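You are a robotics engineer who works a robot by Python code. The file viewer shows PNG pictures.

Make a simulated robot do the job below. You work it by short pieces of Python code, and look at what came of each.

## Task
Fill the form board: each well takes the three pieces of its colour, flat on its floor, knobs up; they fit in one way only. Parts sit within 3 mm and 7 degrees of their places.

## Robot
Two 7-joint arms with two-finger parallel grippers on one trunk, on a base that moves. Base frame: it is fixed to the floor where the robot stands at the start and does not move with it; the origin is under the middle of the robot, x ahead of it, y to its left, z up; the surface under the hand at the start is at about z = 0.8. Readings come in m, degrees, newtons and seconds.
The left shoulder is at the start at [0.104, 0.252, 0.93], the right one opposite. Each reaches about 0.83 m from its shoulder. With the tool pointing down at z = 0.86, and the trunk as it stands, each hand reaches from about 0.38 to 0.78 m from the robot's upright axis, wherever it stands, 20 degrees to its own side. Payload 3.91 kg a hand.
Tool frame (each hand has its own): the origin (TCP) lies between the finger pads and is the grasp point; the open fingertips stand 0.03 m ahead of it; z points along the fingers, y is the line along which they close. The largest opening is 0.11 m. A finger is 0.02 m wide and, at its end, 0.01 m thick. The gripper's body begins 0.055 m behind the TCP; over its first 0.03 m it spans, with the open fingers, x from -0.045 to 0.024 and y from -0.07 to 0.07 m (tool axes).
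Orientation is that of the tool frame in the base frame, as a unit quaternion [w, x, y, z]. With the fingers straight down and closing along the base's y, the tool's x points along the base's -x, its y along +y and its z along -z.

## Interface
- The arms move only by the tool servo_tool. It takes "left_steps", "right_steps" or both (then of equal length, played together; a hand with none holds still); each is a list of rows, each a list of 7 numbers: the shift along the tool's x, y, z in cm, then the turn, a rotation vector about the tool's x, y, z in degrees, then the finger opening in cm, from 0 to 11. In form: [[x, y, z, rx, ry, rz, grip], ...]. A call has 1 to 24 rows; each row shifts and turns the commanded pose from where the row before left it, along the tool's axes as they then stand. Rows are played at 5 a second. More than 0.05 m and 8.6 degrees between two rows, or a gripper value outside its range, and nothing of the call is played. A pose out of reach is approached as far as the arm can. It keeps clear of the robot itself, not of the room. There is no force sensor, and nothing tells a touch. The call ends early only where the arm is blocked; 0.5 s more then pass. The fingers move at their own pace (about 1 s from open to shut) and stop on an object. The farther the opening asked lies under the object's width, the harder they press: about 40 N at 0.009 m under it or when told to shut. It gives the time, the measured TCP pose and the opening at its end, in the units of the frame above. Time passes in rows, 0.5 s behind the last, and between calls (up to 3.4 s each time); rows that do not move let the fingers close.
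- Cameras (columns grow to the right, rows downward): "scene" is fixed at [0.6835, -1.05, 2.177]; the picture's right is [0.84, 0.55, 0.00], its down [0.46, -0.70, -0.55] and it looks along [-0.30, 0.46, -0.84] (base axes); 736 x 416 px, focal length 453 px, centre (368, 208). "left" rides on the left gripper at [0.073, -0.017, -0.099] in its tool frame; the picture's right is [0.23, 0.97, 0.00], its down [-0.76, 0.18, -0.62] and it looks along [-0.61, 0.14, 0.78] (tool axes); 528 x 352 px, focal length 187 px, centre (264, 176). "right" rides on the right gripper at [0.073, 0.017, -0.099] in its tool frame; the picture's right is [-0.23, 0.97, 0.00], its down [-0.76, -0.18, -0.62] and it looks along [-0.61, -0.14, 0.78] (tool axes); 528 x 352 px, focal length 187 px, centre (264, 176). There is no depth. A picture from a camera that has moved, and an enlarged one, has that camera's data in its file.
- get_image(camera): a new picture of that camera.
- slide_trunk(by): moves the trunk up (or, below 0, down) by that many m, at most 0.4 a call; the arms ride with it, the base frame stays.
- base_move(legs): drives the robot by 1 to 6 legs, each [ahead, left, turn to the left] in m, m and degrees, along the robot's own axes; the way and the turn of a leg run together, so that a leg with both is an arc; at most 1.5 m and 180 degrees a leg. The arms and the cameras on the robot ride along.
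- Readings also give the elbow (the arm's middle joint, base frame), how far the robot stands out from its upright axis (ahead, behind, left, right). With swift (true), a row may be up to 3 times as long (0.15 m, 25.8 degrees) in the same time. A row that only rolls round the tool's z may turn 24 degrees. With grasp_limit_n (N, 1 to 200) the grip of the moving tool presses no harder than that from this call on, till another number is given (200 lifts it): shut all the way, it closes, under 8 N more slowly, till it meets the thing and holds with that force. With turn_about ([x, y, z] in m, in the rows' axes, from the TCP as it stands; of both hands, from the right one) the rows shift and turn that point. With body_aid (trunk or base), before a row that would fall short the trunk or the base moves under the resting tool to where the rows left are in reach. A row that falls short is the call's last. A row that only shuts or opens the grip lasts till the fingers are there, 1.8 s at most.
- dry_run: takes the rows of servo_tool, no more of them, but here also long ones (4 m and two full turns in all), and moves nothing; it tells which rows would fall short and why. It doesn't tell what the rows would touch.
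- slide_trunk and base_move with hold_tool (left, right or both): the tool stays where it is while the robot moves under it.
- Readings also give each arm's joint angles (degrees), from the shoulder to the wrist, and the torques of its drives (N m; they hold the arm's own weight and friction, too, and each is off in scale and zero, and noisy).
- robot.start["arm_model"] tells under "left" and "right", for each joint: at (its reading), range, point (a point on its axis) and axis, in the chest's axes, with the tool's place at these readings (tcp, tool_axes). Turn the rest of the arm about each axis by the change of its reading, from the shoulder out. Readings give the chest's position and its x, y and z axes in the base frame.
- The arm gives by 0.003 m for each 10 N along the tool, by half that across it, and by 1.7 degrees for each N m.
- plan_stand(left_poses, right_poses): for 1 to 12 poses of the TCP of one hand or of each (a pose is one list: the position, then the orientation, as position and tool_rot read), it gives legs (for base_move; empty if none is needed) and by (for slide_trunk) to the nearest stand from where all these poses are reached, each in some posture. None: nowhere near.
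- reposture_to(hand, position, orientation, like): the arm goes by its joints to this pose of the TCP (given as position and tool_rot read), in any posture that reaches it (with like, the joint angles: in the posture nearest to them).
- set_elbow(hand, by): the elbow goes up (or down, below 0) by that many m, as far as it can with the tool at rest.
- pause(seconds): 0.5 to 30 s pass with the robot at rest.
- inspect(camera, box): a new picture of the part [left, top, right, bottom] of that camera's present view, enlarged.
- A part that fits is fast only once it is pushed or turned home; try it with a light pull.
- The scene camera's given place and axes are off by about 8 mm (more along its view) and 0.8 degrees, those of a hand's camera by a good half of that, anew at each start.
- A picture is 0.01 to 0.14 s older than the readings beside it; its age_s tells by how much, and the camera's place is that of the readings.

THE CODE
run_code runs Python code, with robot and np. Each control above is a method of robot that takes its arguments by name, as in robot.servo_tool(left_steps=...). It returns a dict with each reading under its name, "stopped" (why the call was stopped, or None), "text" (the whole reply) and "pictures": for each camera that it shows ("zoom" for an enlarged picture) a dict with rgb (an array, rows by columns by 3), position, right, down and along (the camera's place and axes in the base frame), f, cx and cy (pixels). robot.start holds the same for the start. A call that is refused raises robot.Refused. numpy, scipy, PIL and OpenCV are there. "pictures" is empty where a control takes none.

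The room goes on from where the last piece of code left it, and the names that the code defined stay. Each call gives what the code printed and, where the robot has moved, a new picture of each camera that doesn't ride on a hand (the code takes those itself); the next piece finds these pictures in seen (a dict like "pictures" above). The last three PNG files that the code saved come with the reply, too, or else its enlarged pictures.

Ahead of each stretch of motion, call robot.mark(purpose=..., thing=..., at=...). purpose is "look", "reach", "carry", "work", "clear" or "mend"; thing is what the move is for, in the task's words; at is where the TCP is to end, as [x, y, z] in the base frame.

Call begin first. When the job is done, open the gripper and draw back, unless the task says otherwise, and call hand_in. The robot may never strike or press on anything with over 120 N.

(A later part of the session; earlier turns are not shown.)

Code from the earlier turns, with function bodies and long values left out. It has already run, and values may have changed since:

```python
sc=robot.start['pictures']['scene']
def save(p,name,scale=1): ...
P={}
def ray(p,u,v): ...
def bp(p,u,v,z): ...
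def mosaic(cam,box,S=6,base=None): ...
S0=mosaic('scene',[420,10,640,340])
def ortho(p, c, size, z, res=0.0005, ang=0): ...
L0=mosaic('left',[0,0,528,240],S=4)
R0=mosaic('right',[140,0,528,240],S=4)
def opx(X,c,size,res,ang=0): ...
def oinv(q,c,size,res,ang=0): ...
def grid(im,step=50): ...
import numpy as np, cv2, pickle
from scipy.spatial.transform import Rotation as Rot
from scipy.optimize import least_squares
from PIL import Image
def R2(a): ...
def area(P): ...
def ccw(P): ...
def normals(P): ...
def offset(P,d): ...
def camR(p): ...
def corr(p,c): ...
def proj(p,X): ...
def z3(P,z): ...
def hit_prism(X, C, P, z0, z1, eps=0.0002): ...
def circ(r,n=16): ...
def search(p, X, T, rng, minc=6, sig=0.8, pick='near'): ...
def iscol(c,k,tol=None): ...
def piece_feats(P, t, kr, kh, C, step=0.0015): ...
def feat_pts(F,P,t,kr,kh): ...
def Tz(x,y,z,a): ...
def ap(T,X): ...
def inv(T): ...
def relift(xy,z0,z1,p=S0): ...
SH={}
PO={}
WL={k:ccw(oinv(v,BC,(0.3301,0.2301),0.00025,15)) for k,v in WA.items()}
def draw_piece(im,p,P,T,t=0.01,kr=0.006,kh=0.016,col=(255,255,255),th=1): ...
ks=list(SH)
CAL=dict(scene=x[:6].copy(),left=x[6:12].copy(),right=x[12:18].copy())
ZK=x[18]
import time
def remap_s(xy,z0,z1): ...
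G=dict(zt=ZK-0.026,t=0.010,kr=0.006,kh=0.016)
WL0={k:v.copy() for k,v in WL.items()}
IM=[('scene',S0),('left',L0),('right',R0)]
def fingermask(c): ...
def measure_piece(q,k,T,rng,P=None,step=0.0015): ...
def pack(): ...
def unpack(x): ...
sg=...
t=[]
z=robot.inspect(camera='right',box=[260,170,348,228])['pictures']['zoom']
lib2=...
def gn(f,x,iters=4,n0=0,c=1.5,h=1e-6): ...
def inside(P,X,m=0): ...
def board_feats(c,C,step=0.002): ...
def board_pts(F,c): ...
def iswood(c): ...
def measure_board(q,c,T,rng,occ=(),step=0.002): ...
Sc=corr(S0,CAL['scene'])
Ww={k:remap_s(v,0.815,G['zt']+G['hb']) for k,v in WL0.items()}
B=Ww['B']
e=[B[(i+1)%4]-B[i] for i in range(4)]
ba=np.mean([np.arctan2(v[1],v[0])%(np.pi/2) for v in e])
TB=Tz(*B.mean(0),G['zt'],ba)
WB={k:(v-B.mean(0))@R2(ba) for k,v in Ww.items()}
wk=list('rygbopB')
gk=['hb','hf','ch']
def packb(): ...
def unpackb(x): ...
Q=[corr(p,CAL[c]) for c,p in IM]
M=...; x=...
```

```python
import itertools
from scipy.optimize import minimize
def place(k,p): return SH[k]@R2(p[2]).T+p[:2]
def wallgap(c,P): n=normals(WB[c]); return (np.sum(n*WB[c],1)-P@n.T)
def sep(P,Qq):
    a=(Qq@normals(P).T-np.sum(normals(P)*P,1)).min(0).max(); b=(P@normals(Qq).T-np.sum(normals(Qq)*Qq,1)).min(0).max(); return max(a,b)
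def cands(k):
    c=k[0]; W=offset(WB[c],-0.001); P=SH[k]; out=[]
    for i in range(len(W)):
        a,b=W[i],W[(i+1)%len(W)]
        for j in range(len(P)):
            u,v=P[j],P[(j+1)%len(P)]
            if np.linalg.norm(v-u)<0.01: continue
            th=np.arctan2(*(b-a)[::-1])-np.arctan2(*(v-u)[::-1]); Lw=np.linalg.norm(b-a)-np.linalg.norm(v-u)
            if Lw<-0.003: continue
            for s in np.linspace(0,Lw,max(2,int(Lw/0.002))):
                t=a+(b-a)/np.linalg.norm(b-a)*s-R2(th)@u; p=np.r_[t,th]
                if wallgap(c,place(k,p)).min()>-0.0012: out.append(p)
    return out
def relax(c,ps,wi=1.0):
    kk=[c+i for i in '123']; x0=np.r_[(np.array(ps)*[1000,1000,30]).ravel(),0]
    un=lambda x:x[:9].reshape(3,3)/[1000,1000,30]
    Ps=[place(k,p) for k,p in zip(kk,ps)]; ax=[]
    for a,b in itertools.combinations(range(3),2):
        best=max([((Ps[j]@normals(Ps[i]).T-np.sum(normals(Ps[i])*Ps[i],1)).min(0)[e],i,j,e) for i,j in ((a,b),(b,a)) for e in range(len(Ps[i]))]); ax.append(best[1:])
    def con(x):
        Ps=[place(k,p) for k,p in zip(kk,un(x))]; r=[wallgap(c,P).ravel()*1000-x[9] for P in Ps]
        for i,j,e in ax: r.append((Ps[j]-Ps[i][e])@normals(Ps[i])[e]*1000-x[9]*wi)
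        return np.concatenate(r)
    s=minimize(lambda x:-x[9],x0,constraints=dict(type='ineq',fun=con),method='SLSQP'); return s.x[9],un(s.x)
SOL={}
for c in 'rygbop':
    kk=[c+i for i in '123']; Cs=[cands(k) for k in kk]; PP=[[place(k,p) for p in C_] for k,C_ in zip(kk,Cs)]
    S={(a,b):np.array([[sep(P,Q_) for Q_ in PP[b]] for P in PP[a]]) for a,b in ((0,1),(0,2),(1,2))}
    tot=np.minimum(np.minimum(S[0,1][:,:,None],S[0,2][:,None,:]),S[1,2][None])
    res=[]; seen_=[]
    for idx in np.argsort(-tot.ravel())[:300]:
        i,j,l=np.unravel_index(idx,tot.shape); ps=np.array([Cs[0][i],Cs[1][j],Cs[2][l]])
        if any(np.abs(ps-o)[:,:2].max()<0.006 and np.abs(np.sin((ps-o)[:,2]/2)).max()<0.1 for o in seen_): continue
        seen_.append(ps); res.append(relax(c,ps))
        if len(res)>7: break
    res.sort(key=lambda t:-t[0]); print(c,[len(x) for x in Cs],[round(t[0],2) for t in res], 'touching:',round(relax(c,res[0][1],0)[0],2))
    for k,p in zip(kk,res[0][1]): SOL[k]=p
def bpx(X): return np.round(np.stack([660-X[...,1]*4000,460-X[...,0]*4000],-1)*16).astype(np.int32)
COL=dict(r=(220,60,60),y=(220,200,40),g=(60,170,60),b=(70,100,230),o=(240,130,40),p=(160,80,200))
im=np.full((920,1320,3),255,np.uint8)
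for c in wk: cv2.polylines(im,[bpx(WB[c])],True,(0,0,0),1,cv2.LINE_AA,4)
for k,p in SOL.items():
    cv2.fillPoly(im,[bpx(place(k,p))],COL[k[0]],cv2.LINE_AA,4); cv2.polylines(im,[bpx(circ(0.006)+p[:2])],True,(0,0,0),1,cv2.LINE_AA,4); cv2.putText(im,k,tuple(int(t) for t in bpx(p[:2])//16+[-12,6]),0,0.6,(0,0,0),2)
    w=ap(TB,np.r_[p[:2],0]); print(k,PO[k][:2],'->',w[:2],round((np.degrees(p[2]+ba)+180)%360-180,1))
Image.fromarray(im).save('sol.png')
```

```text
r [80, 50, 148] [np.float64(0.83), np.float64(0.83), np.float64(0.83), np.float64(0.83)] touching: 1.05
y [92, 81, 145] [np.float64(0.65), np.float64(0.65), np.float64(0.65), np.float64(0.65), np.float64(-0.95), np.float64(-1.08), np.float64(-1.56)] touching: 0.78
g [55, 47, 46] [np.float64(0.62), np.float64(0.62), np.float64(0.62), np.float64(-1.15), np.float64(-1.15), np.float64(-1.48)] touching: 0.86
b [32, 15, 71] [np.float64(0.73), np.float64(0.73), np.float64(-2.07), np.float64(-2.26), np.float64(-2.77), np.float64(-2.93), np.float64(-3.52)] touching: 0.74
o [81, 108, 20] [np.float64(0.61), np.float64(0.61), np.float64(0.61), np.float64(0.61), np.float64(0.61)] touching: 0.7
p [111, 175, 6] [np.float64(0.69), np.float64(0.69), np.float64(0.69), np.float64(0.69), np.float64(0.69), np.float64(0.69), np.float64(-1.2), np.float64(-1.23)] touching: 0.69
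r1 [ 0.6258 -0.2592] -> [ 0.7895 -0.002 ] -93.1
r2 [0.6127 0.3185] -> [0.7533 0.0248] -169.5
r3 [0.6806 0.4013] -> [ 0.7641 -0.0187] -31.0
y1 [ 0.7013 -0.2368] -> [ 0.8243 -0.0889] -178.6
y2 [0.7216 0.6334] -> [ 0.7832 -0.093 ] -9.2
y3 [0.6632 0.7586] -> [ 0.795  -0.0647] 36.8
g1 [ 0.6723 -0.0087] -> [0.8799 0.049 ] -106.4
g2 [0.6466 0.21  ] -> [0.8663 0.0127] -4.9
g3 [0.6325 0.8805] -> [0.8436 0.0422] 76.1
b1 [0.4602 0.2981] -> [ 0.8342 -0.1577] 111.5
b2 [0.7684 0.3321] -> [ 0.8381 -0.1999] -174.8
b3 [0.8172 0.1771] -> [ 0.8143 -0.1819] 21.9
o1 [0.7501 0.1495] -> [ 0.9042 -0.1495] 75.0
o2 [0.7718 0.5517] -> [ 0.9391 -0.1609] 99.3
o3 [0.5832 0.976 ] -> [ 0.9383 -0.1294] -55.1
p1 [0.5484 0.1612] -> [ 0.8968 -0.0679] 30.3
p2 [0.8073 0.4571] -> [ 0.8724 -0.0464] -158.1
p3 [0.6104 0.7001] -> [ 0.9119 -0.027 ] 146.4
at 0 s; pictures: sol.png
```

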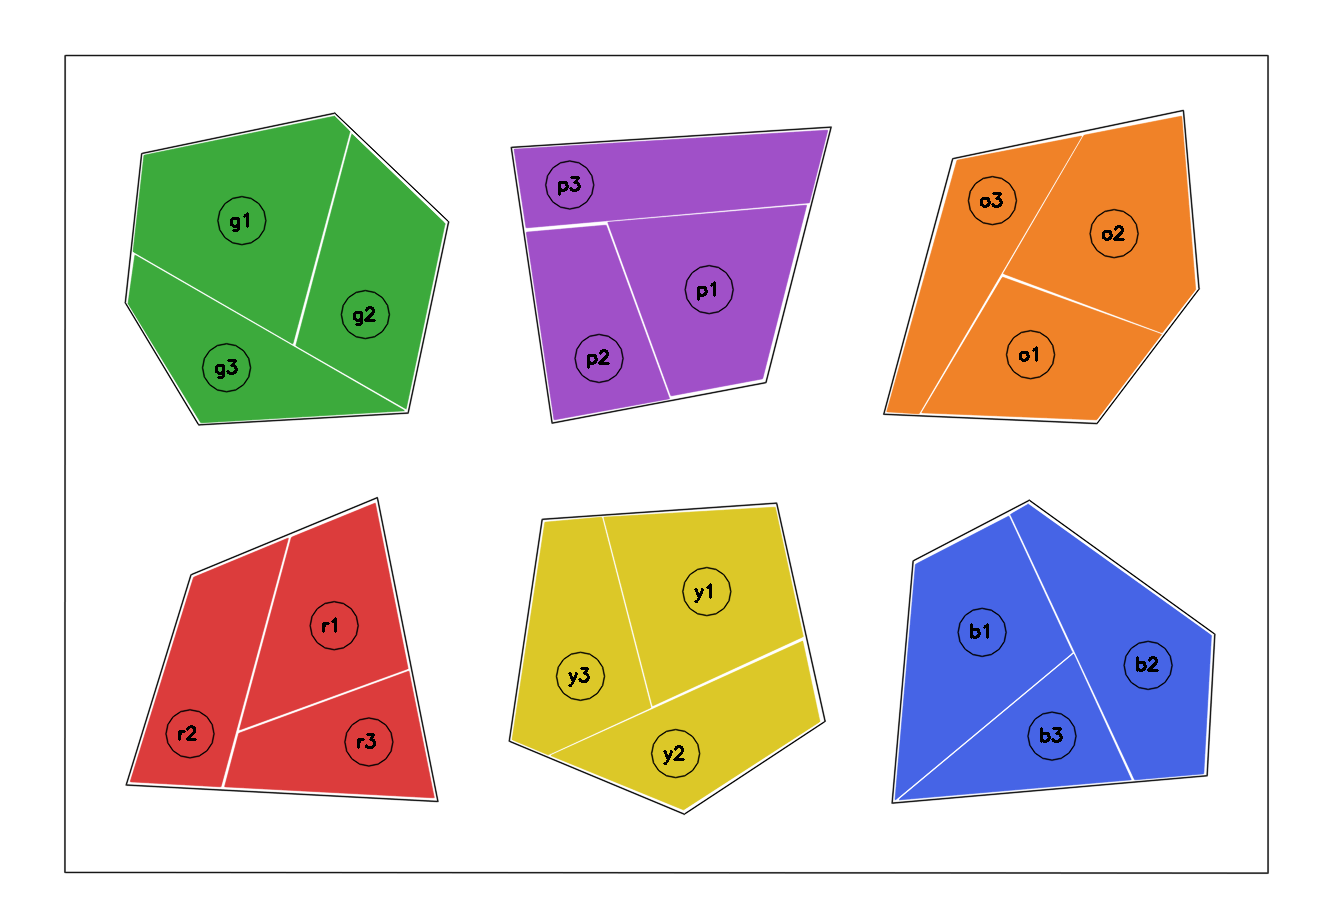

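```python
def quat(R): q=Rot.from_matrix(R).as_quat(); return [float(q[3]),float(q[0]),float(q[1]),float(q[2])]
def q2R(q): return Rot.from_quat([q[1],q[2],q[3],q[0]]).as_matrix()
def Rz(a): return Rot.from_euler('z',a,degrees=True).as_matrix()
RD=np.diag([-1.,1,-1])
def pose7(p,R): return [float(t) for t in p]+quat(R)
TA=np.degrees(ba)
def dl(xy): return np.asarray(xy)[...,:2]@R2(ba)
def xy(d,l): return R2(ba)@np.array([d,l])
TG={k:ap(TB,np.r_[SOL[k][:2],G['hf']]) for k in ks}
for k in ks: print(k,dl(PO[k]).round(3),dl(TG[k]).round(3))
def ps(**kw):
    try:
        r=robot.plan_stand(**kw); return r['text']
    except Exception as e: return 'ERR '+str(e)
R=Rz(TA)@RD
for k in ('o3','g3','y3','p2'):
    print(k,'L',ps(left_poses=[pose7(np.r_[PO[k][:2],0.84],R)]))
for k in ('o3','y2','o2','p2'):
    print(k,'R',ps(right_poses=[pose7(np.r_[PO[k][:2],0.84],R)]))
bp_=[pose7(np.r_[TG[k][:2],0.853],R) for k in ('g1','o2','r2','b2')]
print('board L',ps(left_poses=bp_)); print('board R',ps(right_poses=bp_)); print('both',ps(left_poses=bp_,right_poses=bp_))
for nm,uv in dict(fr=(445,277),br=(613,326),bl=(619,28),lt=(491.3,79),lt2=(128,5),bx1=(500.5,118.5),bx2=(528,123.3)).items(): print(nm,dl(bp(Sc,uv[0]*1,uv[1],G['zt']) if 0 else bp(corr(sc,CAL['scene']),*uv,G['zt'])).round(3))
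m=mosaic('scene',[295,0,565,280],S=4); save(m,'rob.png')
```

```text
r1 [ 0.526 -0.427] [ 0.756 -0.228]
r2 [0.678 0.13 ] [ 0.729 -0.191]
r3 [0.767 0.19 ] [ 0.727 -0.236]
y1 [ 0.604 -0.427] [ 0.765 -0.321]
y2 [0.872 0.401] [ 0.724 -0.313]
y3 [0.852 0.538] [ 0.743 -0.289]
g1 [ 0.642 -0.2  ] [ 0.857 -0.204]
g2 [0.68  0.017] [ 0.834 -0.235]
g3 [0.858 0.663] [ 0.82  -0.201]
b1 [0.526 0.154] [ 0.754 -0.389]
b2 [0.831 0.099] [ 0.746 -0.431]
b3 [ 0.834 -0.064] [ 0.728 -0.407]
o1 [ 0.762 -0.071] [ 0.824 -0.402]
o2 [0.897 0.308] [ 0.854 -0.422]
o3 [0.838 0.769] [ 0.862 -0.392]
p1 [ 0.572 -0.002] [ 0.84  -0.321]
p2 [0.904 0.207] [ 0.823 -0.294]
p3 [0.785 0.497] [ 0.866 -0.286]
o3 L legs: [[0.225, 0.3, 0.0]]
by: 0.1
g3 L legs: [[0.225, 0.225, 0.0]]
by: 0.1
y3 L legs: [[0.15, 0.225, 0.0]]
by: 0.0
p2 L legs: [[0.225, 0.075, 0.0]]
by: 0.1
o3 R legs: None
by: None
y2 R legs: [[0.15, 0.3, 0.0], [0.0, 0.0, 60.0]]
by: 0.1
o2 R legs: [[0.15, 0.3, 0.0], [0.0, 0.0, 60.0]]
by: 0.1
p2 R legs: [[0.225, 0.3, 0.0], [0.0, 0.0, 30.0]]
by: 0.1
board L legs: [[0.225, -0.225, 0.0], [0.0, 0.0, -30.0]]
by: 0.0
board R legs: [[0.225, 0.0, 0.0], [0.0, 0.0, 30.0]]
by: 0.0
both legs: [[0.825, -0.525, 0.0], [0.0, 0.0, 90.0]]
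by: 0.0
fr [ 0.411 -0.506]
br [ 0.952 -0.51 ]
bl [0.959 1.108]
lt [0.404 0.528]
lt2 [-1.502  0.517]
bx1 [0.481 0.29 ]
bx2 [0.596 0.298]
at 0 s; pictures: scene, rob.png
```

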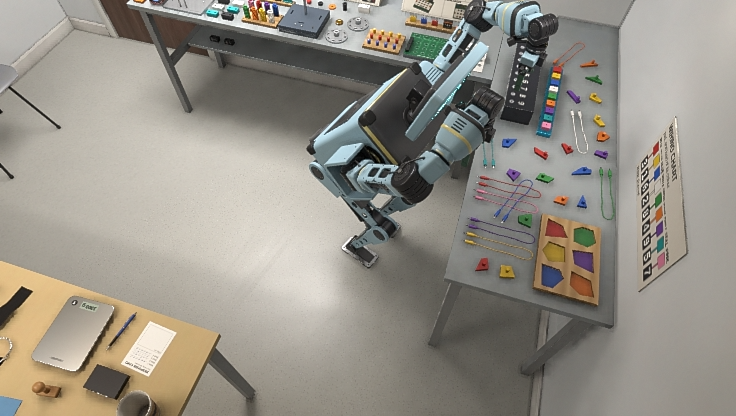

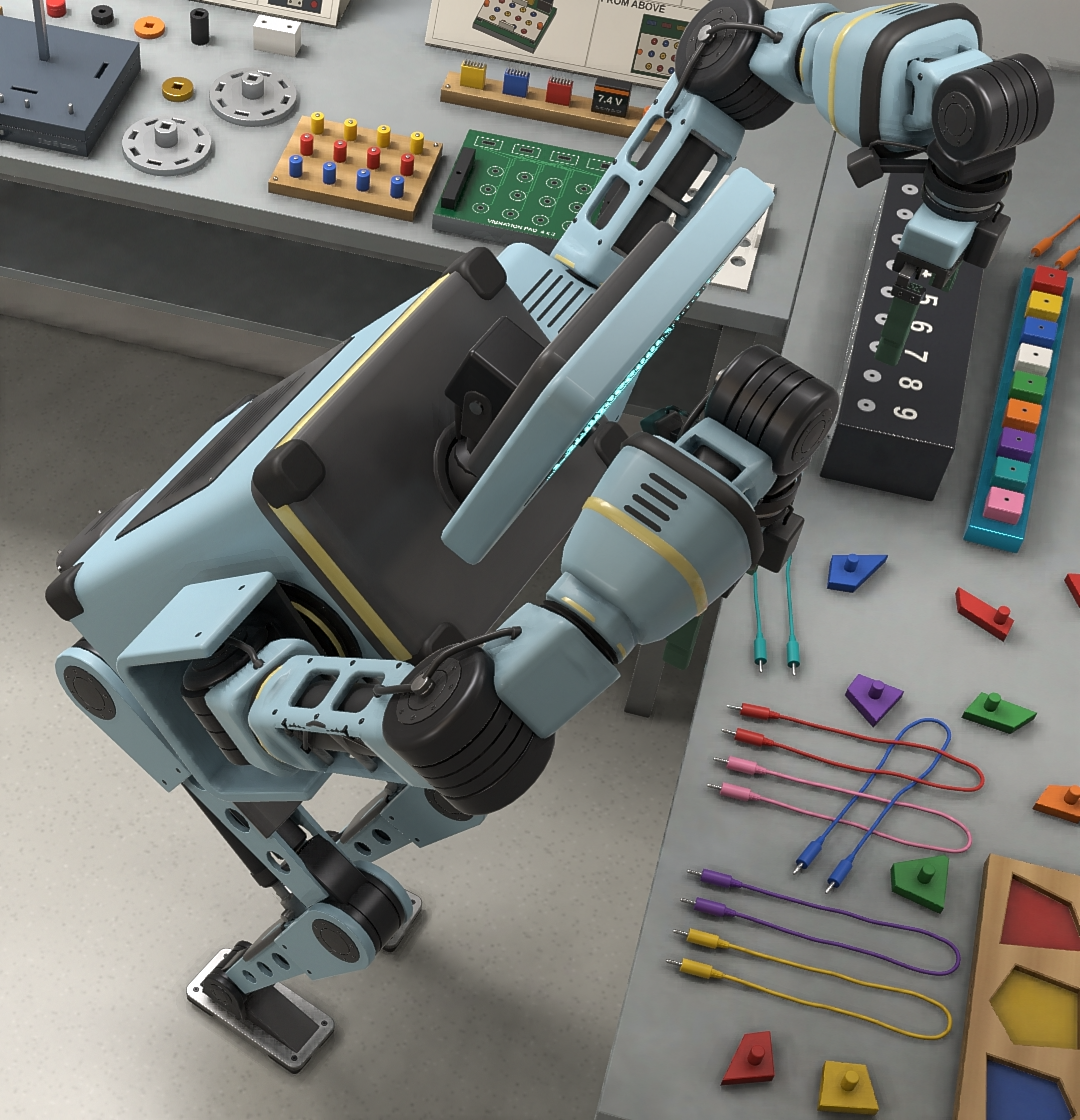

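```python
mc=corr(m,CAL['scene'])
def sym(uR,uL):
    s=least_squares(lambda x:np.r_[proj(mc,[x[0],-x[1],x[2]])-uR,proj(mc,[x[0],x[1],x[2]])-uL],[0,0.15,0.9]); return s.x.round(3),np.abs(s.fun).max().round(1)
CR=np.array(robot.start['chest axes']).T; CP=np.array(robot.start['chest position'])
for n,a,b in (('backtop',(292,470),(478,272)),('fronttop',(442,640),(610,437)),('backbot',(63,590),(285,395)),('toe',(300,1072),(392,950)),('knee',(345,915),(450,800)),('visor',(470,560),(760,190))):
    x,e=sym(np.array(a),np.array(b)); print(n,x,e,'chest frame',(CR.T@(np.array([x[0],x[1],x[2]])-CP)).round(3))
def aty(u,v,y): d=ray(mc,u,v); o=mc['position']; return o+d*(y-o[1])/d[1]
print('knee front',aty(398,915,-0.12),'hip',aty(92,690,-0.22))
def tri(obs):
    s=least_squares(lambda x:np.concatenate([proj(q,x)-np.array(u) for q,u in obs]),[0.5,0.5,0.85]); return s.x,np.abs(s.fun).max()
Lc=corr(L0,CAL['left'])
for n,uS,uL in (('box 9',(550,547.5),(1322,335)),('pink',(760,689),(1174,622)),('red',(828,353),(1808,611))):
    x,e=tri([(Sc,uS),(Lc,uL)]); print(n,x,dl(x),e)
print(CR)
```

```text
backtop [0.078 0.151 1.101] 0.2 chest frame [-0.109  0.15   0.116]
fronttop [0.234 0.15  0.984] 0.6 chest frame [0.086 0.149 0.125]
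backbot [-0.166  0.183  0.812] 8.0 chest frame [-0.113  0.182 -0.262]
toe [ 0.078  0.118 -0.085] 0.3 chest frame [ 0.646  0.117 -0.798]
knee [0.135 0.106 0.366] 5.3 chest frame [ 0.403  0.105 -0.414]
visor [0.292 0.247 1.215] 6.4 chest frame [-0.017  0.246  0.34 ]
knee front [ 0.2043 -0.12    0.4582] hip [-0.1179 -0.22    0.7363]
box 9 [0.3912 0.449  0.8759] [0.5031 0.3185] 1.0644324317250948
pink [0.559  0.4466 0.8379] [0.6633 0.2682] 0.08963334881309493
red [0.4696 0.8062 0.8375] [0.6804 0.6385] 0.045253276653397734
[[ 0.7708  0.      0.6371]
 [ 0.      1.      0.    ]
 [-0.6371  0.      0.7708]]
at 0 s; pictures: none, as the robot has not moved
```

```python
def Tof(r,h):
    T=np.eye(4); T[:3,:3]=q2R(r[h+'_tool_rot']); T[:3,3]=r[h+'_position']; return T
T0={h:Tof(robot.start,h) for h in ('left','right')}
FZ={}
for h,p in (('left',L0),('right',R0)):
    q=corr(p,CAL[h]); t=[]
    nat=corr(P['L0' if h=='left' else 'R0'] if isinstance(P,dict) else p,CAL[h])
    for sg_ in (-1,1):
        u=proj(nat,ap(T0[h],np.array([0,sg_*0.055,0.02])))
        z=robot.inspect(camera=h,box=[u[0]-44,u[1]-25,u[0]+44,u[1]+33.7])['pictures']['zoom']; z=dict(z,cx=z['cx']-.5,cy=z['cy']-.5); FZ[h,sg_]=z
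        Z=1.5; im=cv2.resize(np.asarray(z['rgb']),None,fx=Z,fy=Z,interpolation=cv2.INTER_CUBIC); im=(255*(im/255.)**0.7).astype(np.uint8)
        q=corr(z,CAL[h])
        for X in ([0.01,sg_*0.055,0.03],[-0.01,sg_*0.055,0.03],[0.01,sg_*0.065,0.03],[0.01,sg_*0.055,0.02],[-0.01,sg_*0.055,0.02],[0.01,sg_*0.055,0.01],[-0.01,sg_*0.055,0.01]):
            cv2.circle(im,tuple(int(a) for a in (proj(q,ap(T0[h],np.array(X)))+.5)*Z),2,(255,0,0),-1)
        t.append(im)
    Image.fromarray(np.hstack(t)).save(f'f_{h}.png')
```

```text
at 0 s; pictures: f_left.png, f_right.png
```

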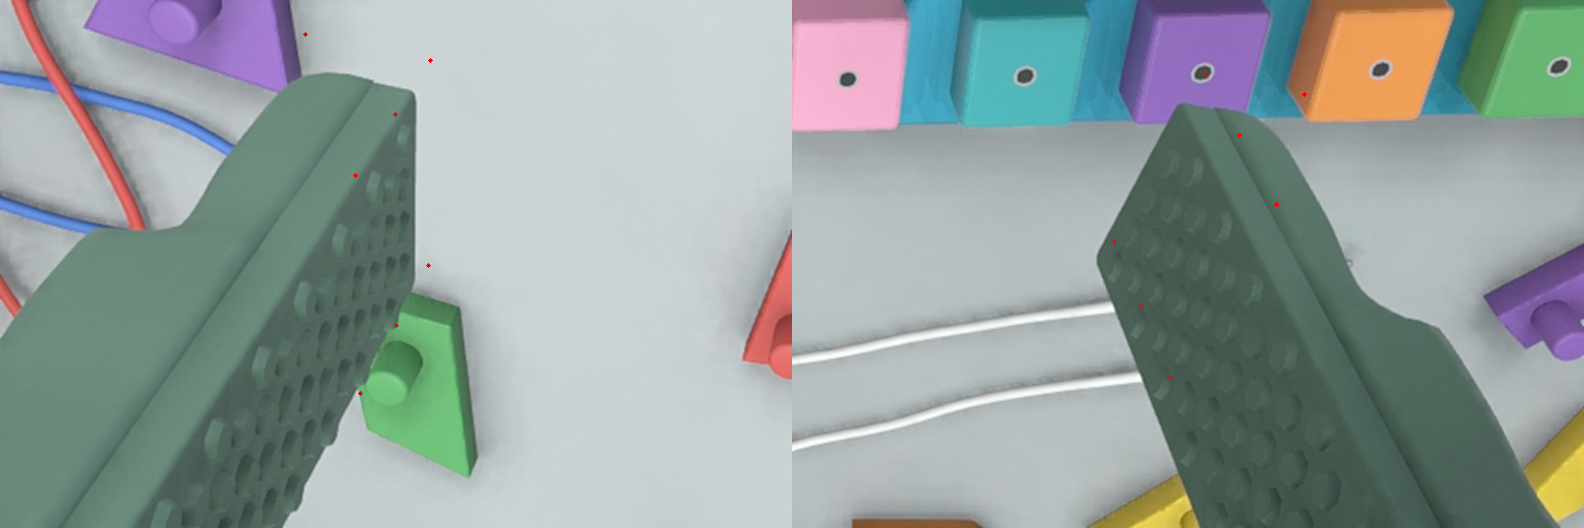

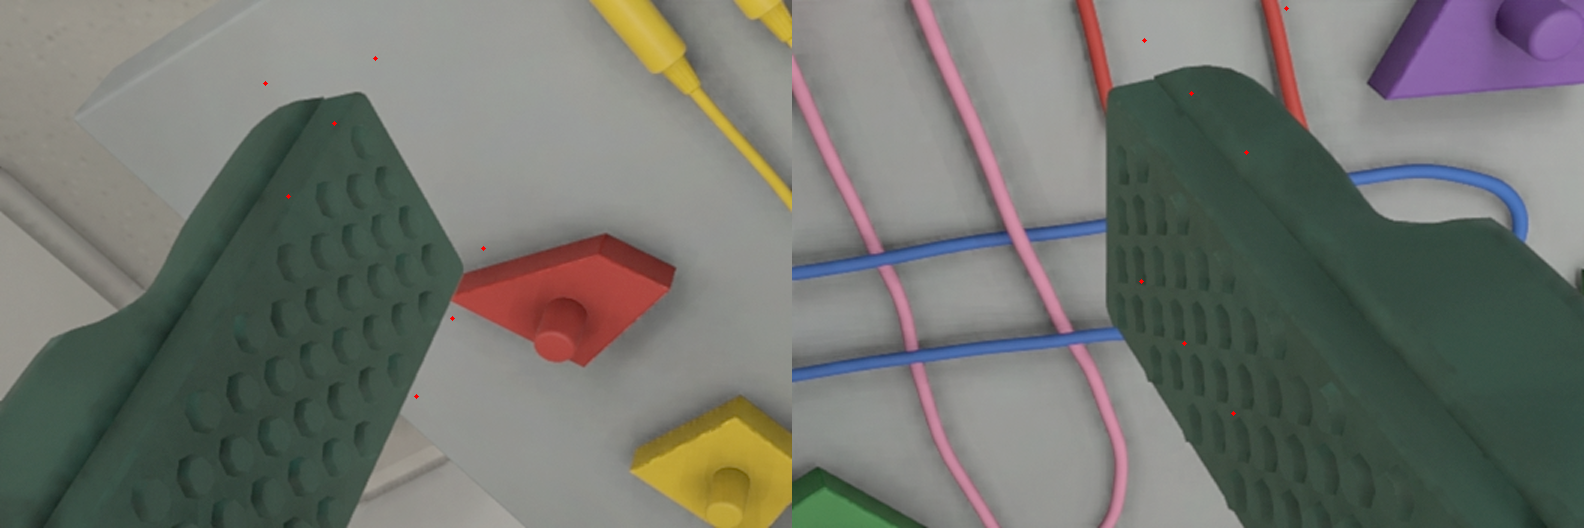

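```python
FC={('left',-1):[(416,92),(416,285)],('left',1):[(388,102),(304,261)],('right',-1):[(364,91),(465,268)],('right',1):[(314,88),(314,318)]}
def fres(h,c,hw,tip=0.03,hy=0.055):
    r=[]
    for s_ in (-1,1):
        q=corr(FZ[h,s_],c)
        for xx,u in zip((hw,-hw),FC[h,s_]): r.append(proj(q,ap(T0[h],np.array([xx,s_*hy,tip])))-((np.array(u)+.5)/1.5-.5))
    return np.concatenate(r)
for h in ('left','right'):
    s=least_squares(lambda x:np.r_[fres(h,x[:6],x[6]),(x[:3]-CAL[h][:3])/np.radians(0.2)],np.r_[CAL[h],0.01],x_scale=0.001)
    print(h,np.degrees(s.x[:3]),s.x[3:]*1000,s.fun.round(1),'was',CAL[h][3:]*1000)
```

```text
left [0.0309 0.095  0.2027] [-1.0517 -4.1901 -6.6147  9.6355] [ 0.2  0.  -0.3  0.2  0.4  0.2 -0.4 -0.5  0.2 -0.1 -0.5] was [-2.7997 -2.1951 -5.3505]
right [0.392  0.0815 0.1567] [ 5.2965 -0.8683  7.0349  9.7009] [-0.8 -0.9  0.9  1.4 -0.   1.1 -0.  -1.5 -0.1 -0.1 -1.5] was [3.0886 1.5626 9.1765]
at 0 s; pictures: none, as the robot has not moved
```

```python
for h in ('left','right'):
    for i in range(2):
        r=robot.get_image(camera=h); p=r['pictures'][h]
        print({k:v for k,v in r.items() if k!='pictures'}); print({k:repr(v) for k,v in p.items() if k!='rgb'})
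    Tc=np.eye(4); Tc[:3,:3]=camR(p); Tc[:3,3]=p['position']; print(inv(T0[h])@Tc)
r=robot.dry_run(right_steps=[[-10,0,10,0,0,0,3]]); print(r)
r=robot.dry_run(right_steps=[[-45,0,25,0,0,0,3]]); print(r)
```

```text
{'stopped': None, 'text': 'taken', 'taken': ''}
{'position': 'array([0.3488, 0.3274, 1.2088])', 'right': 'array([-0.2278,  0.9737,  0.0002])', 'down': 'array([0.7618, 0.178 , 0.6228])', 'along': 'array([ 0.6064,  0.1421, -0.7824])', 'f': '187.2', 'cx': '264.0', 'cy': '176.0', 'age_s': '0.031'}
{'stopped': None, 'text': 'taken', 'taken': ''}
{'position': 'array([0.3488, 0.3274, 1.2088])', 'right': 'array([-0.2278,  0.9737,  0.0002])', 'down': 'array([0.7618, 0.178 , 0.6228])', 'along': 'array([ 0.6064,  0.1421, -0.7824])', 'f': '187.2', 'cx': '264.0', 'cy': '176.0', 'age_s': '0.031'}
[[ 0.2278 -0.7606 -0.608   0.0739]
 [ 0.9737  0.1781  0.1421 -0.0164]
 [ 0.0002 -0.6243  0.7812 -0.0989]
 [ 0.      0.      0.      1.    ]]
{'stopped': None, 'text': 'taken', 'taken': ''}
{'position': 'array([ 0.354 , -0.0498,  1.1999])', 'right': 'array([0.2275, 0.9738, 0.0019])', 'down': 'array([ 0.7607, -0.179 ,  0.6241])', 'along': 'array([ 0.608 , -0.1405, -0.7814])', 'f': '187.2', 'cx': '264.0', 'cy': '176.0', 'age_s': '0.027'}
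{'stopped': None, 'text': 'taken', 'taken': ''}
{'position': 'array([ 0.354 , -0.0498,  1.1999])', 'right': 'array([0.2275, 0.9738, 0.0019])', 'down': 'array([ 0.7607, -0.179 ,  0.6241])', 'along': 'array([ 0.608 , -0.1405, -0.7814])', 'f': '187.2', 'cx': '264.0', 'cy': '176.0', 'age_s': '0.027'}
[[-0.2295 -0.7615 -0.6062  0.0719]
 [ 0.9733 -0.1792 -0.1433  0.0146]
 [ 0.0005 -0.6229  0.7823 -0.0978]
 [ 0.      0.      0.      1.    ]]
{'stopped': None, 'text': 'every row is in reach', 'every row is in reach': '', 'pictures': {}}
{'stopped': None, 'text': 'right hand would fall short: row 1 (row 1: the arm is stretched; short by 0.232 m and 0.0 degrees; no clear posture reaches the last pose from here; it does with the base 0.3 m ahead and 0.0 to the left; with body_aid the robot looks for a place from which the rows are in reach)', 'right hand would fall short': 'row 1 (row 1: the arm is stretched; short by 0.232 m and 0.0 degrees; no clear posture reaches the last pose from here; it does with the base 0.3 m ahead and 0.0 to the left; with body_aid the robot looks for a place from which the rows are in reach)', 'pictures': {}}
at 0 s; pictures: scene
```

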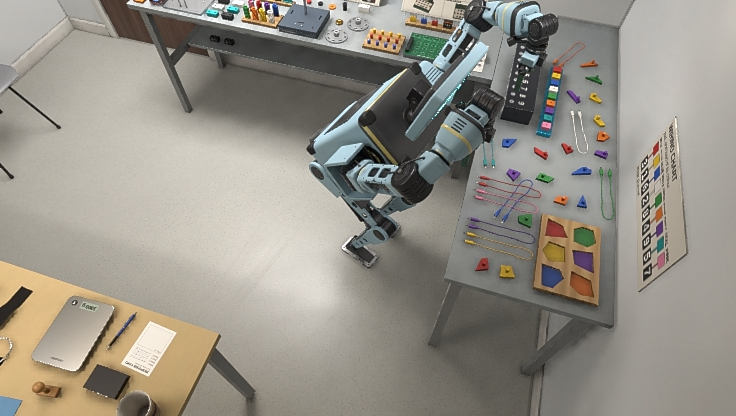

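```python
AM=robot.start['arm_model']
class Arm:
    def __init__(s,h):
        m=AM[h]; s.q0=np.radians(m['at']); s.lim=np.radians(m['range']); s.p=np.array(m['point']); s.a=np.array(m['axis']); s.a/=np.linalg.norm(s.a,axis=1)[:,None]
        s.T=np.eye(4); R=np.array(m['tool_axes']).T; U,_,V=np.linalg.svd(R); s.T[:3,:3]=U@V; s.T[:3,3]=m['tcp']
        s.K=[np.array([[0,-a[2],a[1]],[a[2],0,-a[0]],[-a[1],a[0],0]]) for a in s.a]; s.K2=[k@k for k in s.K]
    def fk(s,q):
        R=np.eye(3); t=np.zeros(3); ps=[];As=[]
        for i in range(7):
            ps.append(R@s.p[i]+t); As.append(R@s.a[i]); d=q[i]-s.q0[i]
            Ri=np.eye(3)+np.sin(d)*s.K[i]+(1-np.cos(d))*s.K2[i]; t=t+R@(s.p[i]-Ri@s.p[i]); R=R@Ri
        T=np.eye(4); T[:3,:3]=R@s.T[:3,:3]; T[:3,3]=R@s.T[:3,3]+t
        return T,np.array(ps),np.array(As)
    def ik(s,Td,q,n=60,mid=0.0,marg=0.03):
        q=np.array(q,float); c=s.lim.mean(1); w=(s.lim[:,1]-s.lim[:,0])/2
        for it in range(n):
            T,ps,As=s.fk(q); e=np.r_[Td[:3,3]-T[:3,3],0.3*Rot.from_matrix(Td[:3,:3]@T[:3,:3].T).as_rotvec()]
            if np.abs(e).max()<1e-4 and (mid==0 or it>25): break
            J=np.vstack([np.cross(As,T[:3,3]-ps).T,0.3*As.T]); free=np.ones(7)
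            for rep in range(2):
                Jf=J*free; Ji=Jf.T@np.linalg.inv(Jf@Jf.T+1e-4*np.eye(6)); dq=Ji@e
                if mid and it<25: dq+=(np.eye(7)-Ji@Jf)@(-mid*((q-c)/w)**5*free)
                bad=((q+dq<s.lim[:,0]+marg)&(dq<0)&(q<s.lim[:,0]+marg+1e-3))|((q+dq>s.lim[:,1]-marg)&(dq>0)&(q>s.lim[:,1]-marg-1e-3))
                if not bad.any(): break
                free[bad]=0
            q=np.clip(q+dq*min(1,0.3/(np.abs(dq).max()+1e-9)),s.lim[:,0]+marg,s.lim[:,1]-marg)
        return q,np.linalg.norm(e)
ARM={h:Arm(h) for h in ('left','right')}
a=ARM['right']; print(a.T)
for q4 in (2,10,20,30,40,50):
    q=a.q0.copy(); q[3]=np.radians(q4); T,ps,As=a.fk(q); print(q4,np.linalg.norm(ps[5]-ps[1]), np.linalg.norm(ps[5]-T[:3,3]), np.linalg.norm(ps[6]-ps[5]))
def dry_to(h,p,R=RD,T=None):
    T=T0[h] if T is None else T
    row=list(T[:3,:3].T@(np.array(p)-T[:3,3])*100)+list(np.degrees(Rot.from_matrix(T[:3,:3].T@R).as_rotvec()))+[3]
    return robot.dry_run(**{h+'_steps':[[float(v) for v in row]]})['text']
for z in (0.84,1.0,1.15):
  for x in (0.62,0.66,0.70,0.73,0.75,0.77):
    print(z,x,dry_to('right',[x,-0.252,z])[30:230])
```

```text
[[-0.7702 -0.0011  0.6378  0.1588]
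 [-0.0001  1.      0.0017 -0.0648]
 [-0.6378  0.0012 -0.7702  0.3388]
 [ 0.      0.      0.      1.    ]]
2 0.6410134087977547 0.18991837720452434 0.05490255003185188
10 0.6428563916105435 0.18991837720452434 0.054902550031851814
20 0.640763174404367 0.18991837720452434 0.05490255003185185
30 0.6338011454649011 0.18991837720452437 0.05490255003185189
40 0.6220235507056328 0.18991837720452434 0.05490255003185185
50 0.6055204928963678 0.18991837720452434 0.054902550031851835
0.84 0.62 
0.84 0.66 
0.84 0.7 
0.84 0.73 
0.84 0.75 ow 1 (row 1: joint 7 at its end (1 is at the shoulder); short by 0.016 m and 0.0 degrees; no clear posture reaches the last pose from here; it does with the base 0.1 m ahead and 0.0 to the left; it do
0.84 0.77 ow 1 (row 1: joint 7 at its end (1 is at the shoulder); short by 0.047 m and 0.0 degrees; no clear posture reaches the last pose from here; it does with the base 0.1 m ahead and 0.0 to the left; it do
1.0 0.62 
1.0 0.66 
1.0 0.7 ow 1 (row 1: joint 6, 7 at its end (1 is at the shoulder); short by 0.013 m and 0.0 degrees; the last pose is in reach with the trunk moved by 0.05 m; with body_aid the robot looks for a place from wh
1.0 0.73 ow 1 (row 1: joint 6 at its end (1 is at the shoulder); short by 0.058 m and 0.0 degrees; no clear posture reaches the last pose from here; it does with the base 0.1 m ahead and 0.0 to the left; it do
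1.0 0.75 ow 1 (row 1: joint 6 at its end (1 is at the shoulder); short by 0.086 m and 0.0 degrees; no clear posture reaches the last pose from here; it does with the base 0.1 m ahead and 0.0 to the left and th
1.0 0.77 ow 1 (row 1: joint 6 at its end (1 is at the shoulder); short by 0.112 m and 0.0 degrees; no clear posture reaches the last pose from here; it does with the base 0.2 m ahead and 0.0 to the left; with 
1.15 0.62 ow 1 (row 1: joint 1, 6 at its end (1 is at the shoulder); short by 0.263 m and 0.0 degrees; the last pose is in reach with the trunk moved by 0.05 m; with body_aid the robot looks for a place from wh
1.15 0.66 ow 1 (row 1: joint 1, 6 at its end (1 is at the shoulder); short by 0.293 m and 0.0 degrees; the last pose is in reach with the trunk moved by 0.15 m; with body_aid the robot looks for a place from wh
1.15 0.7 ow 1 (row 1: joint 1, 6 at its end (1 is at the shoulder); short by 0.324 m and 0.0 degrees; no clear posture reaches the last pose from here; it does with the base 0.1 m ahead and 0.0 to the left and
1.15 0.73 ow 1 (row 1: joint 1, 6 at its end (1 is at the shoulder); short by 0.349 m and 0.0 degrees; no clear posture reaches the last pose from here; it does with the base 0.2 m ahead and 0.0 to the left and
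1.15 0.75 ow 1 (row 1: joint 1, 6 at its end (1 is at the shoulder); short by 0.366 m and 0.0 degrees; no clear posture reaches the last pose from here; it does with the base 0.2 m ahead and 0.0 to the left and
1.15 0.77 ow 1 (row 1: joint 1, 6 at its end (1 is at the shoulder); short by 0.383 m and 0.0 degrees; no clear posture reaches the last pose from here; it does with the base 0.2 m ahead and 0.0 to the left and
at 0 s; pictures: scene
```

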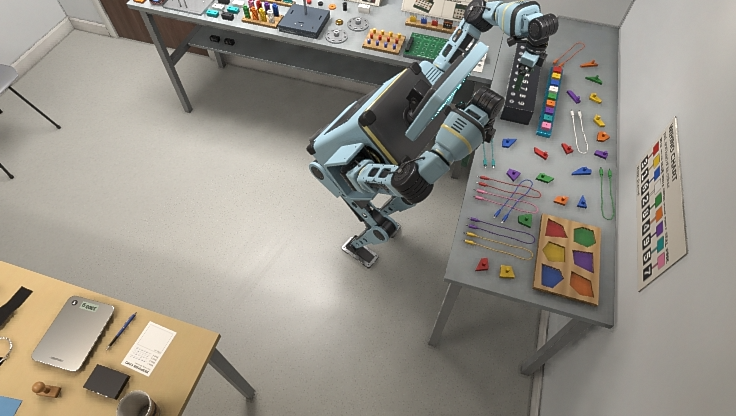

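```python
LOG=[]
def show(r):
    print('t',r.get('time_s'),'stopped',r['stopped'])
    for k,v in r.items():
        if k not in('pictures','text','stopped','time_s') and 'torq' not in k: print('  ',k,v)
robot.mark(purpose='reach',thing='pieces of the form board',at=[0.4261,-0.0641,1.1022])
r=robot.slide_trunk(by=0.1,hold_tool='both'); show(r); RS=r; LOG.append({k:v for k,v in r.items() if k!='pictures'})
for h in ('left','right'):
    p=robot.get_image(camera=h)['pictures'][h]; Tc=np.eye(4); Tc[:3,:3]=camR(p); Tc[:3,3]=p['position']; print(p['position']); print(inv(Tof(r,h))@Tc)
```

```text
t 2.2 stopped None
   left_position [0.4237, 0.3434, 1.1084]
   left_tool_rot [-0.001, -0.001, 1.0, 0.0]
   left_width 0.1099
   left_joint angles [21.8, 131.2, 35.0, 103.5, 133.3, -95.1, 33.1]
   left_elbow [0.1557, 0.4936, 1.2498]
   right_position [0.4266, -0.0655, 1.101]
   right_tool_rot [0.0, -0.001, 1.0, 0.001]
   right_width 0.1103
   right_joint angles [156.4, 22.3, -83.7, 96.5, -57.3, 103.6, -100.1]
   right_elbow [0.3488, -0.3496, 1.2027]
   trunk travel left (down, up) [-0.29, 0.225]
   robot x, y, heading [0.0007, -0.0007, -0.0]
   stands out [0.474, 0.317, 0.572, 0.414]
   chest position [0.0663, -0.0012, 1.0403]
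   chest axes [[0.8278, 0.0, -0.5611], [0.0, 1.0, 0.0], [0.5611, 0.0, 0.8278]]
[0.3492 0.326  1.2072]
[[ 0.2267 -0.7612 -0.6077  0.0747]
 [ 0.974   0.1772  0.1414 -0.0173]
 [ 0.     -0.6239  0.7815 -0.0987]
 [ 0.      0.      0.      1.    ]]
[ 0.354  -0.0491  1.2   ]
[[-0.2296 -0.7608 -0.607   0.0726]
 [ 0.9733 -0.1799 -0.1428  0.0167]
 [-0.0005 -0.6235  0.7818 -0.099 ]
 [ 0.      0.      0.      1.    ]]
at 2 s; pictures: scene
```

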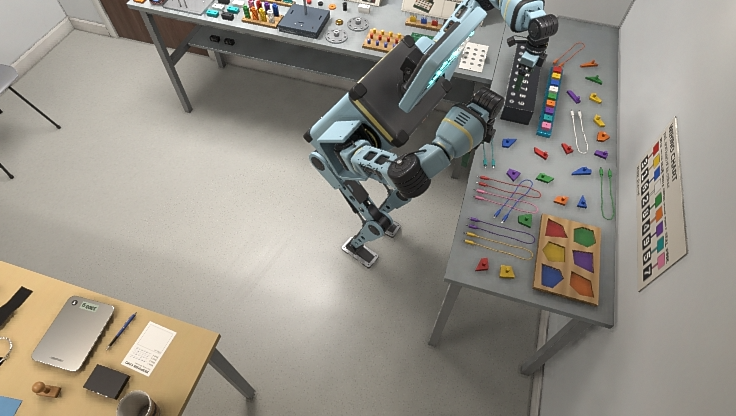

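```python
L1=mosaic('left',[0,0,528,240],S=4); R1=mosaic('right',[140,0,528,240],S=4)
def Tcam(p): T=np.eye(4); T[:3,:3]=camR(p); T[:3,3]=p['position']; return T
def fitcam(p,c0,keys,rngs=(6,3,2),board=True):
    c=np.array(c0,float)
    for rng in rngs:
        q=corr(p,c); X=[];U=[];N=[];W=[]
        for k in keys:
            T=Tz(*PO[k][:2],G['zt'],PO[k][2]); F,uv,n,w=measure_piece(q,k,T,rng)
            if len(F)>15: X.append(ap(T,feat_pts(F,SH[k],G['t'],G['kr'],G['kh'])[0]));U.append(uv);N.append(n);W.append(w)
        X,U,N,W=map(np.concatenate,(X,U,N,W))
        c,r,H=gn(lambda x:np.sum((proj(corr(p,x),X)-U)*N,1)*W/0.4,c,2)
    return c,np.median(np.abs(r))*.4
for h,pa,pb in (('left',L0,L1),('right',R0,R1)):
    ca,ea=fitcam(pa,CAL[h],ks); cb,eb=fitcam(pb,CAL[h],ks)
    print(h,'vision move',(corr(pb,cb)['position']-corr(pa,ca)['position'])*1000,'given cam',(pb['position']-pa['position'])*1000,'reading',(np.array(r[h+'_position'])-robot.start[h+'_position'])*1000,np.degrees(cb-ca)[:3],ea,eb)
# stands offered for poses that need the base far forward
for d in (0.9,0.95,1.0,1.05):
    for l in (-0.2,0.2):
        r_=robot.plan_stand(right_poses=[pose7(np.r_[xy(d,l-0.1),0.95],Rz(TA+90)@RD)],left_poses=[pose7(np.r_[xy(d,l+0.1),0.95],Rz(TA)@RD)])
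        print(d,l,r_['legs'],r_['by'],dl(np.array(r_['legs'][0][:2])) if r_['legs'] else None)
```

```text
left vision move [ 0.1422 -0.2177 -0.872 ] given cam [ 0.4 -1.4 -1.6] reading [ 1.2 -0.4 -1.4] [ 0.0174 -0.0041  0.0457] 0.08392063439808112 0.08829071951898466
right vision move [-0.0052 -0.0878 -0.9378] given cam [0.  0.7 0.1] reading [ 0.5 -1.4 -1.2] [-0.0382 -0.0411 -0.0574] 0.09814406822058803 0.09649411675024056
0.9 -0.2 [[0.375, 0.0, 0.0], [0.0, 0.0, 15.0]] 0.1 [ 0.3594 -0.1071]
0.9 0.2 [[0.3, 0.3, 0.0], [0.0, 0.0, 15.0]] 0.1 [0.3732 0.2018]
0.95 -0.2 [[0.375, 0.075, 0.0], [0.0, 0.0, 15.0]] 0.1 [ 0.3808 -0.0353]
0.95 0.2 [[0.3, 0.3, 0.0], [0.0, 0.0, 15.0]] 0.1 [0.3732 0.2018]
1.0 -0.2 None None None
1.0 0.2 [[0.3, 0.3, 0.0], [0.0, 0.0, 15.0]] 0.1 [0.3732 0.2018]
1.05 -0.2 None None None
1.05 0.2 None None None
at 2 s; pictures: scene, 125_zoom.png, 126_zoom.png, 127_zoom.png
```

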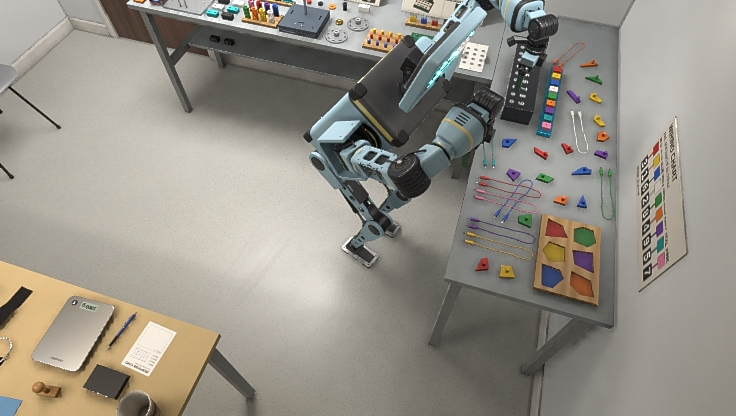

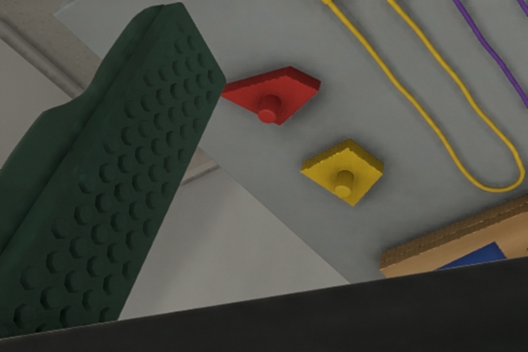

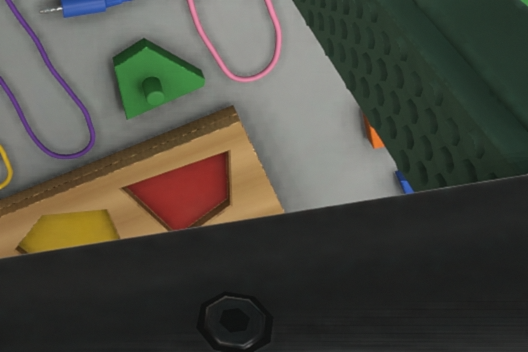

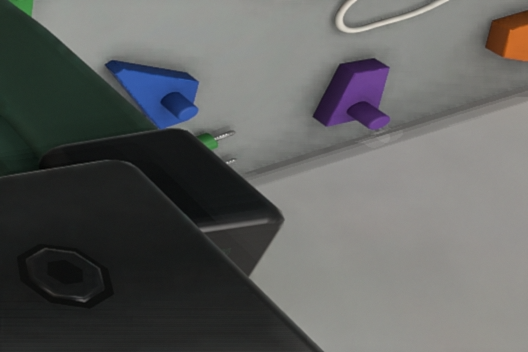

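```python
TC={h:Tof(RS,h) for h in ('left','right')}
def rows_via(T,poses,g=3):
    rows=[]
    for Tn in poses:
        D=inv(T)@Tn; rows.append([float(v) for v in list(D[:3,3]*100)+list(np.degrees(Rot.from_matrix(D[:3,:3]).as_rotvec()))+[g]]); T=Tn
    return rows
def Tw(x,y,z,yaw):
    T=np.eye(4); T[:3,:3]=Rz(yaw)@RD; T[:3,3]=x,y,z; return T
def Tchest(r):
    T=np.eye(4); R=np.array(r['chest axes']).T; U,_,V=np.linalg.svd(R); T[:3,:3]=U@V; T[:3,3]=r['chest position']; return T
CH=Tchest(RS)
t0=time.time()
for h,sg_ in (('right',-1),('left',1)):
    a=ARM[h]; q0=np.radians(RS[h+'_joint angles']); print(h,(CH@a.fk(q0)[0])[:3,3],RS[h+'_position'])
    ys=np.arange(0.75,-0.36,-0.1)*sg_
    print('     ',' '.join(f'{y:15.2f}' for y in ys))
    for x in (0.65,0.55,0.45,0.35,0.25):
        line=[]
        for y in ys:
            yaw=np.degrees(np.arctan2(y-0.252*sg_,x-0.083))+(120 if h=='right' else 0)
            q=q0.copy(); A_=TC[h]
            for s_ in np.linspace(0.1,1,10):
                q,e=a.ik(inv(CH)@Tw(*(A_[:3,3]*(1-s_)+s_*np.array([x,y,0.85])),yaw*s_),q,n=30,mid=0.0)
            qd=np.degrees(q); line.append(f'{qd[1]:4.0f}{qd[4]:4.0f}{qd[5]:4.0f}{qd[6]:4.0f}'[1:] if e<1e-3 else ' '*14+'-')
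        print(f'{x:5.2f}',' '.join(line))
print(time.time()-t0)
t0=time.time(); print(robot.dry_run(left_steps=rows_via(TC['left'],[Tw(0.55,0.2,0.9,0),Tw(0.5,-0.15,0.85,-30)]))['text'],time.time()-t0)
```

```text
right [ 0.4273 -0.0659  1.1006] [0.4266, -0.0655, 1.101]
                -0.75           -0.65           -0.55           -0.45           -0.35           -0.25           -0.15           -0.05            0.05            0.15            0.25            0.35
 0.65               -               -               -               -               -               -               -               -               -               -               -               -
 0.55               -               -               -               -               -               -               -               -               -               -               -               -
 0.45               -               -               -               -               -               -               -               -               -               -               -               -
 0.35               -               -               -               -               -               -               -               -               -               -               -               -
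 0.25 137-162 -50-132               -               -               -               -               -               -               -               -               -               -               -
left [0.4235 0.3423 1.1086] [0.4237, 0.3434, 1.1084]
                 0.75            0.65            0.55            0.45            0.35            0.25            0.15            0.05           -0.05           -0.15           -0.25           -0.35
 0.65               -               - 145 128 -85   8 144 131 -72  20 145 118 -74  29               -               -               -               -               -               -               -
 0.55               - 126 130 -76  18 125 122 -69  31 130 120 -65  38 138 121 -61  41 145 117 -62  44               -               -               -               -               -               -
 0.45 114 126 -78  17 107 109 -76  37 107 105 -75  48 115 107 -68  54 128 110 -60  56 142 114 -53  55 145 104 -68  59               -               -               -               -               -
 0.35  97  99 -85  35 108 105 -75  47 110 101 -74  58 106  98 -76  67 113  99 -68  72 136 104 -52  70 145 102 -60  70               -               -               -               -               -
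 0.25 113 109 -75  39 122 106 -70  53 126 102 -68  64               -               -               -               -               -               -               -               -               -
8.422088384628296
left hand would fall short: row 2 (row 2: joint 2 at its end (1 is at the shoulder); short by 0.308 m and 25.0 degrees; another posture of the arm reaches the last pose; with body_aid the robot looks for a place from which the rows are in reach) 0.20978856086730957
at 2 s; pictures: scene
```

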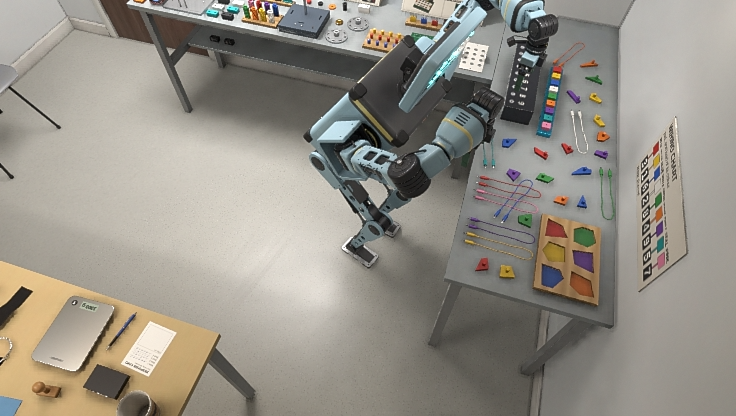

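```python
m=mosaic('scene',[480,0,602,100],S=6); mc=corr(m,CAL['scene'])
Z=2; im=cv2.resize(m['rgb'],None,fx=Z,fy=Z,interpolation=cv2.INTER_CUBIC); im=(255*(im/255.)**0.7).astype(np.uint8)
for xx in np.arange(-0.1,0.101,0.02):
    for zz in np.arange(0.02,-0.25,-0.02):
        u=(proj(mc,ap(TC['left'],np.array([xx,0,zz])))+.5)*Z
        cv2.circle(im,(int(u[0]),int(u[1])),3 if abs(xx)<1e-6 else 2,(255,0,0) if abs(xx)<1e-6 or abs(zz)<1e-6 else (255,255,0),-1)
Image.fromarray(im[:1000,200:1200]).save('g.png')
m2=mosaic('scene',[520,280,680,416],S=5); save(m2,'w.png')
m3=mosaic('scene',[290,20,520,280],S=4); save(m3,'rob.png')
```

```text
at 2 s; pictures: g.png, w.png, rob.png
```

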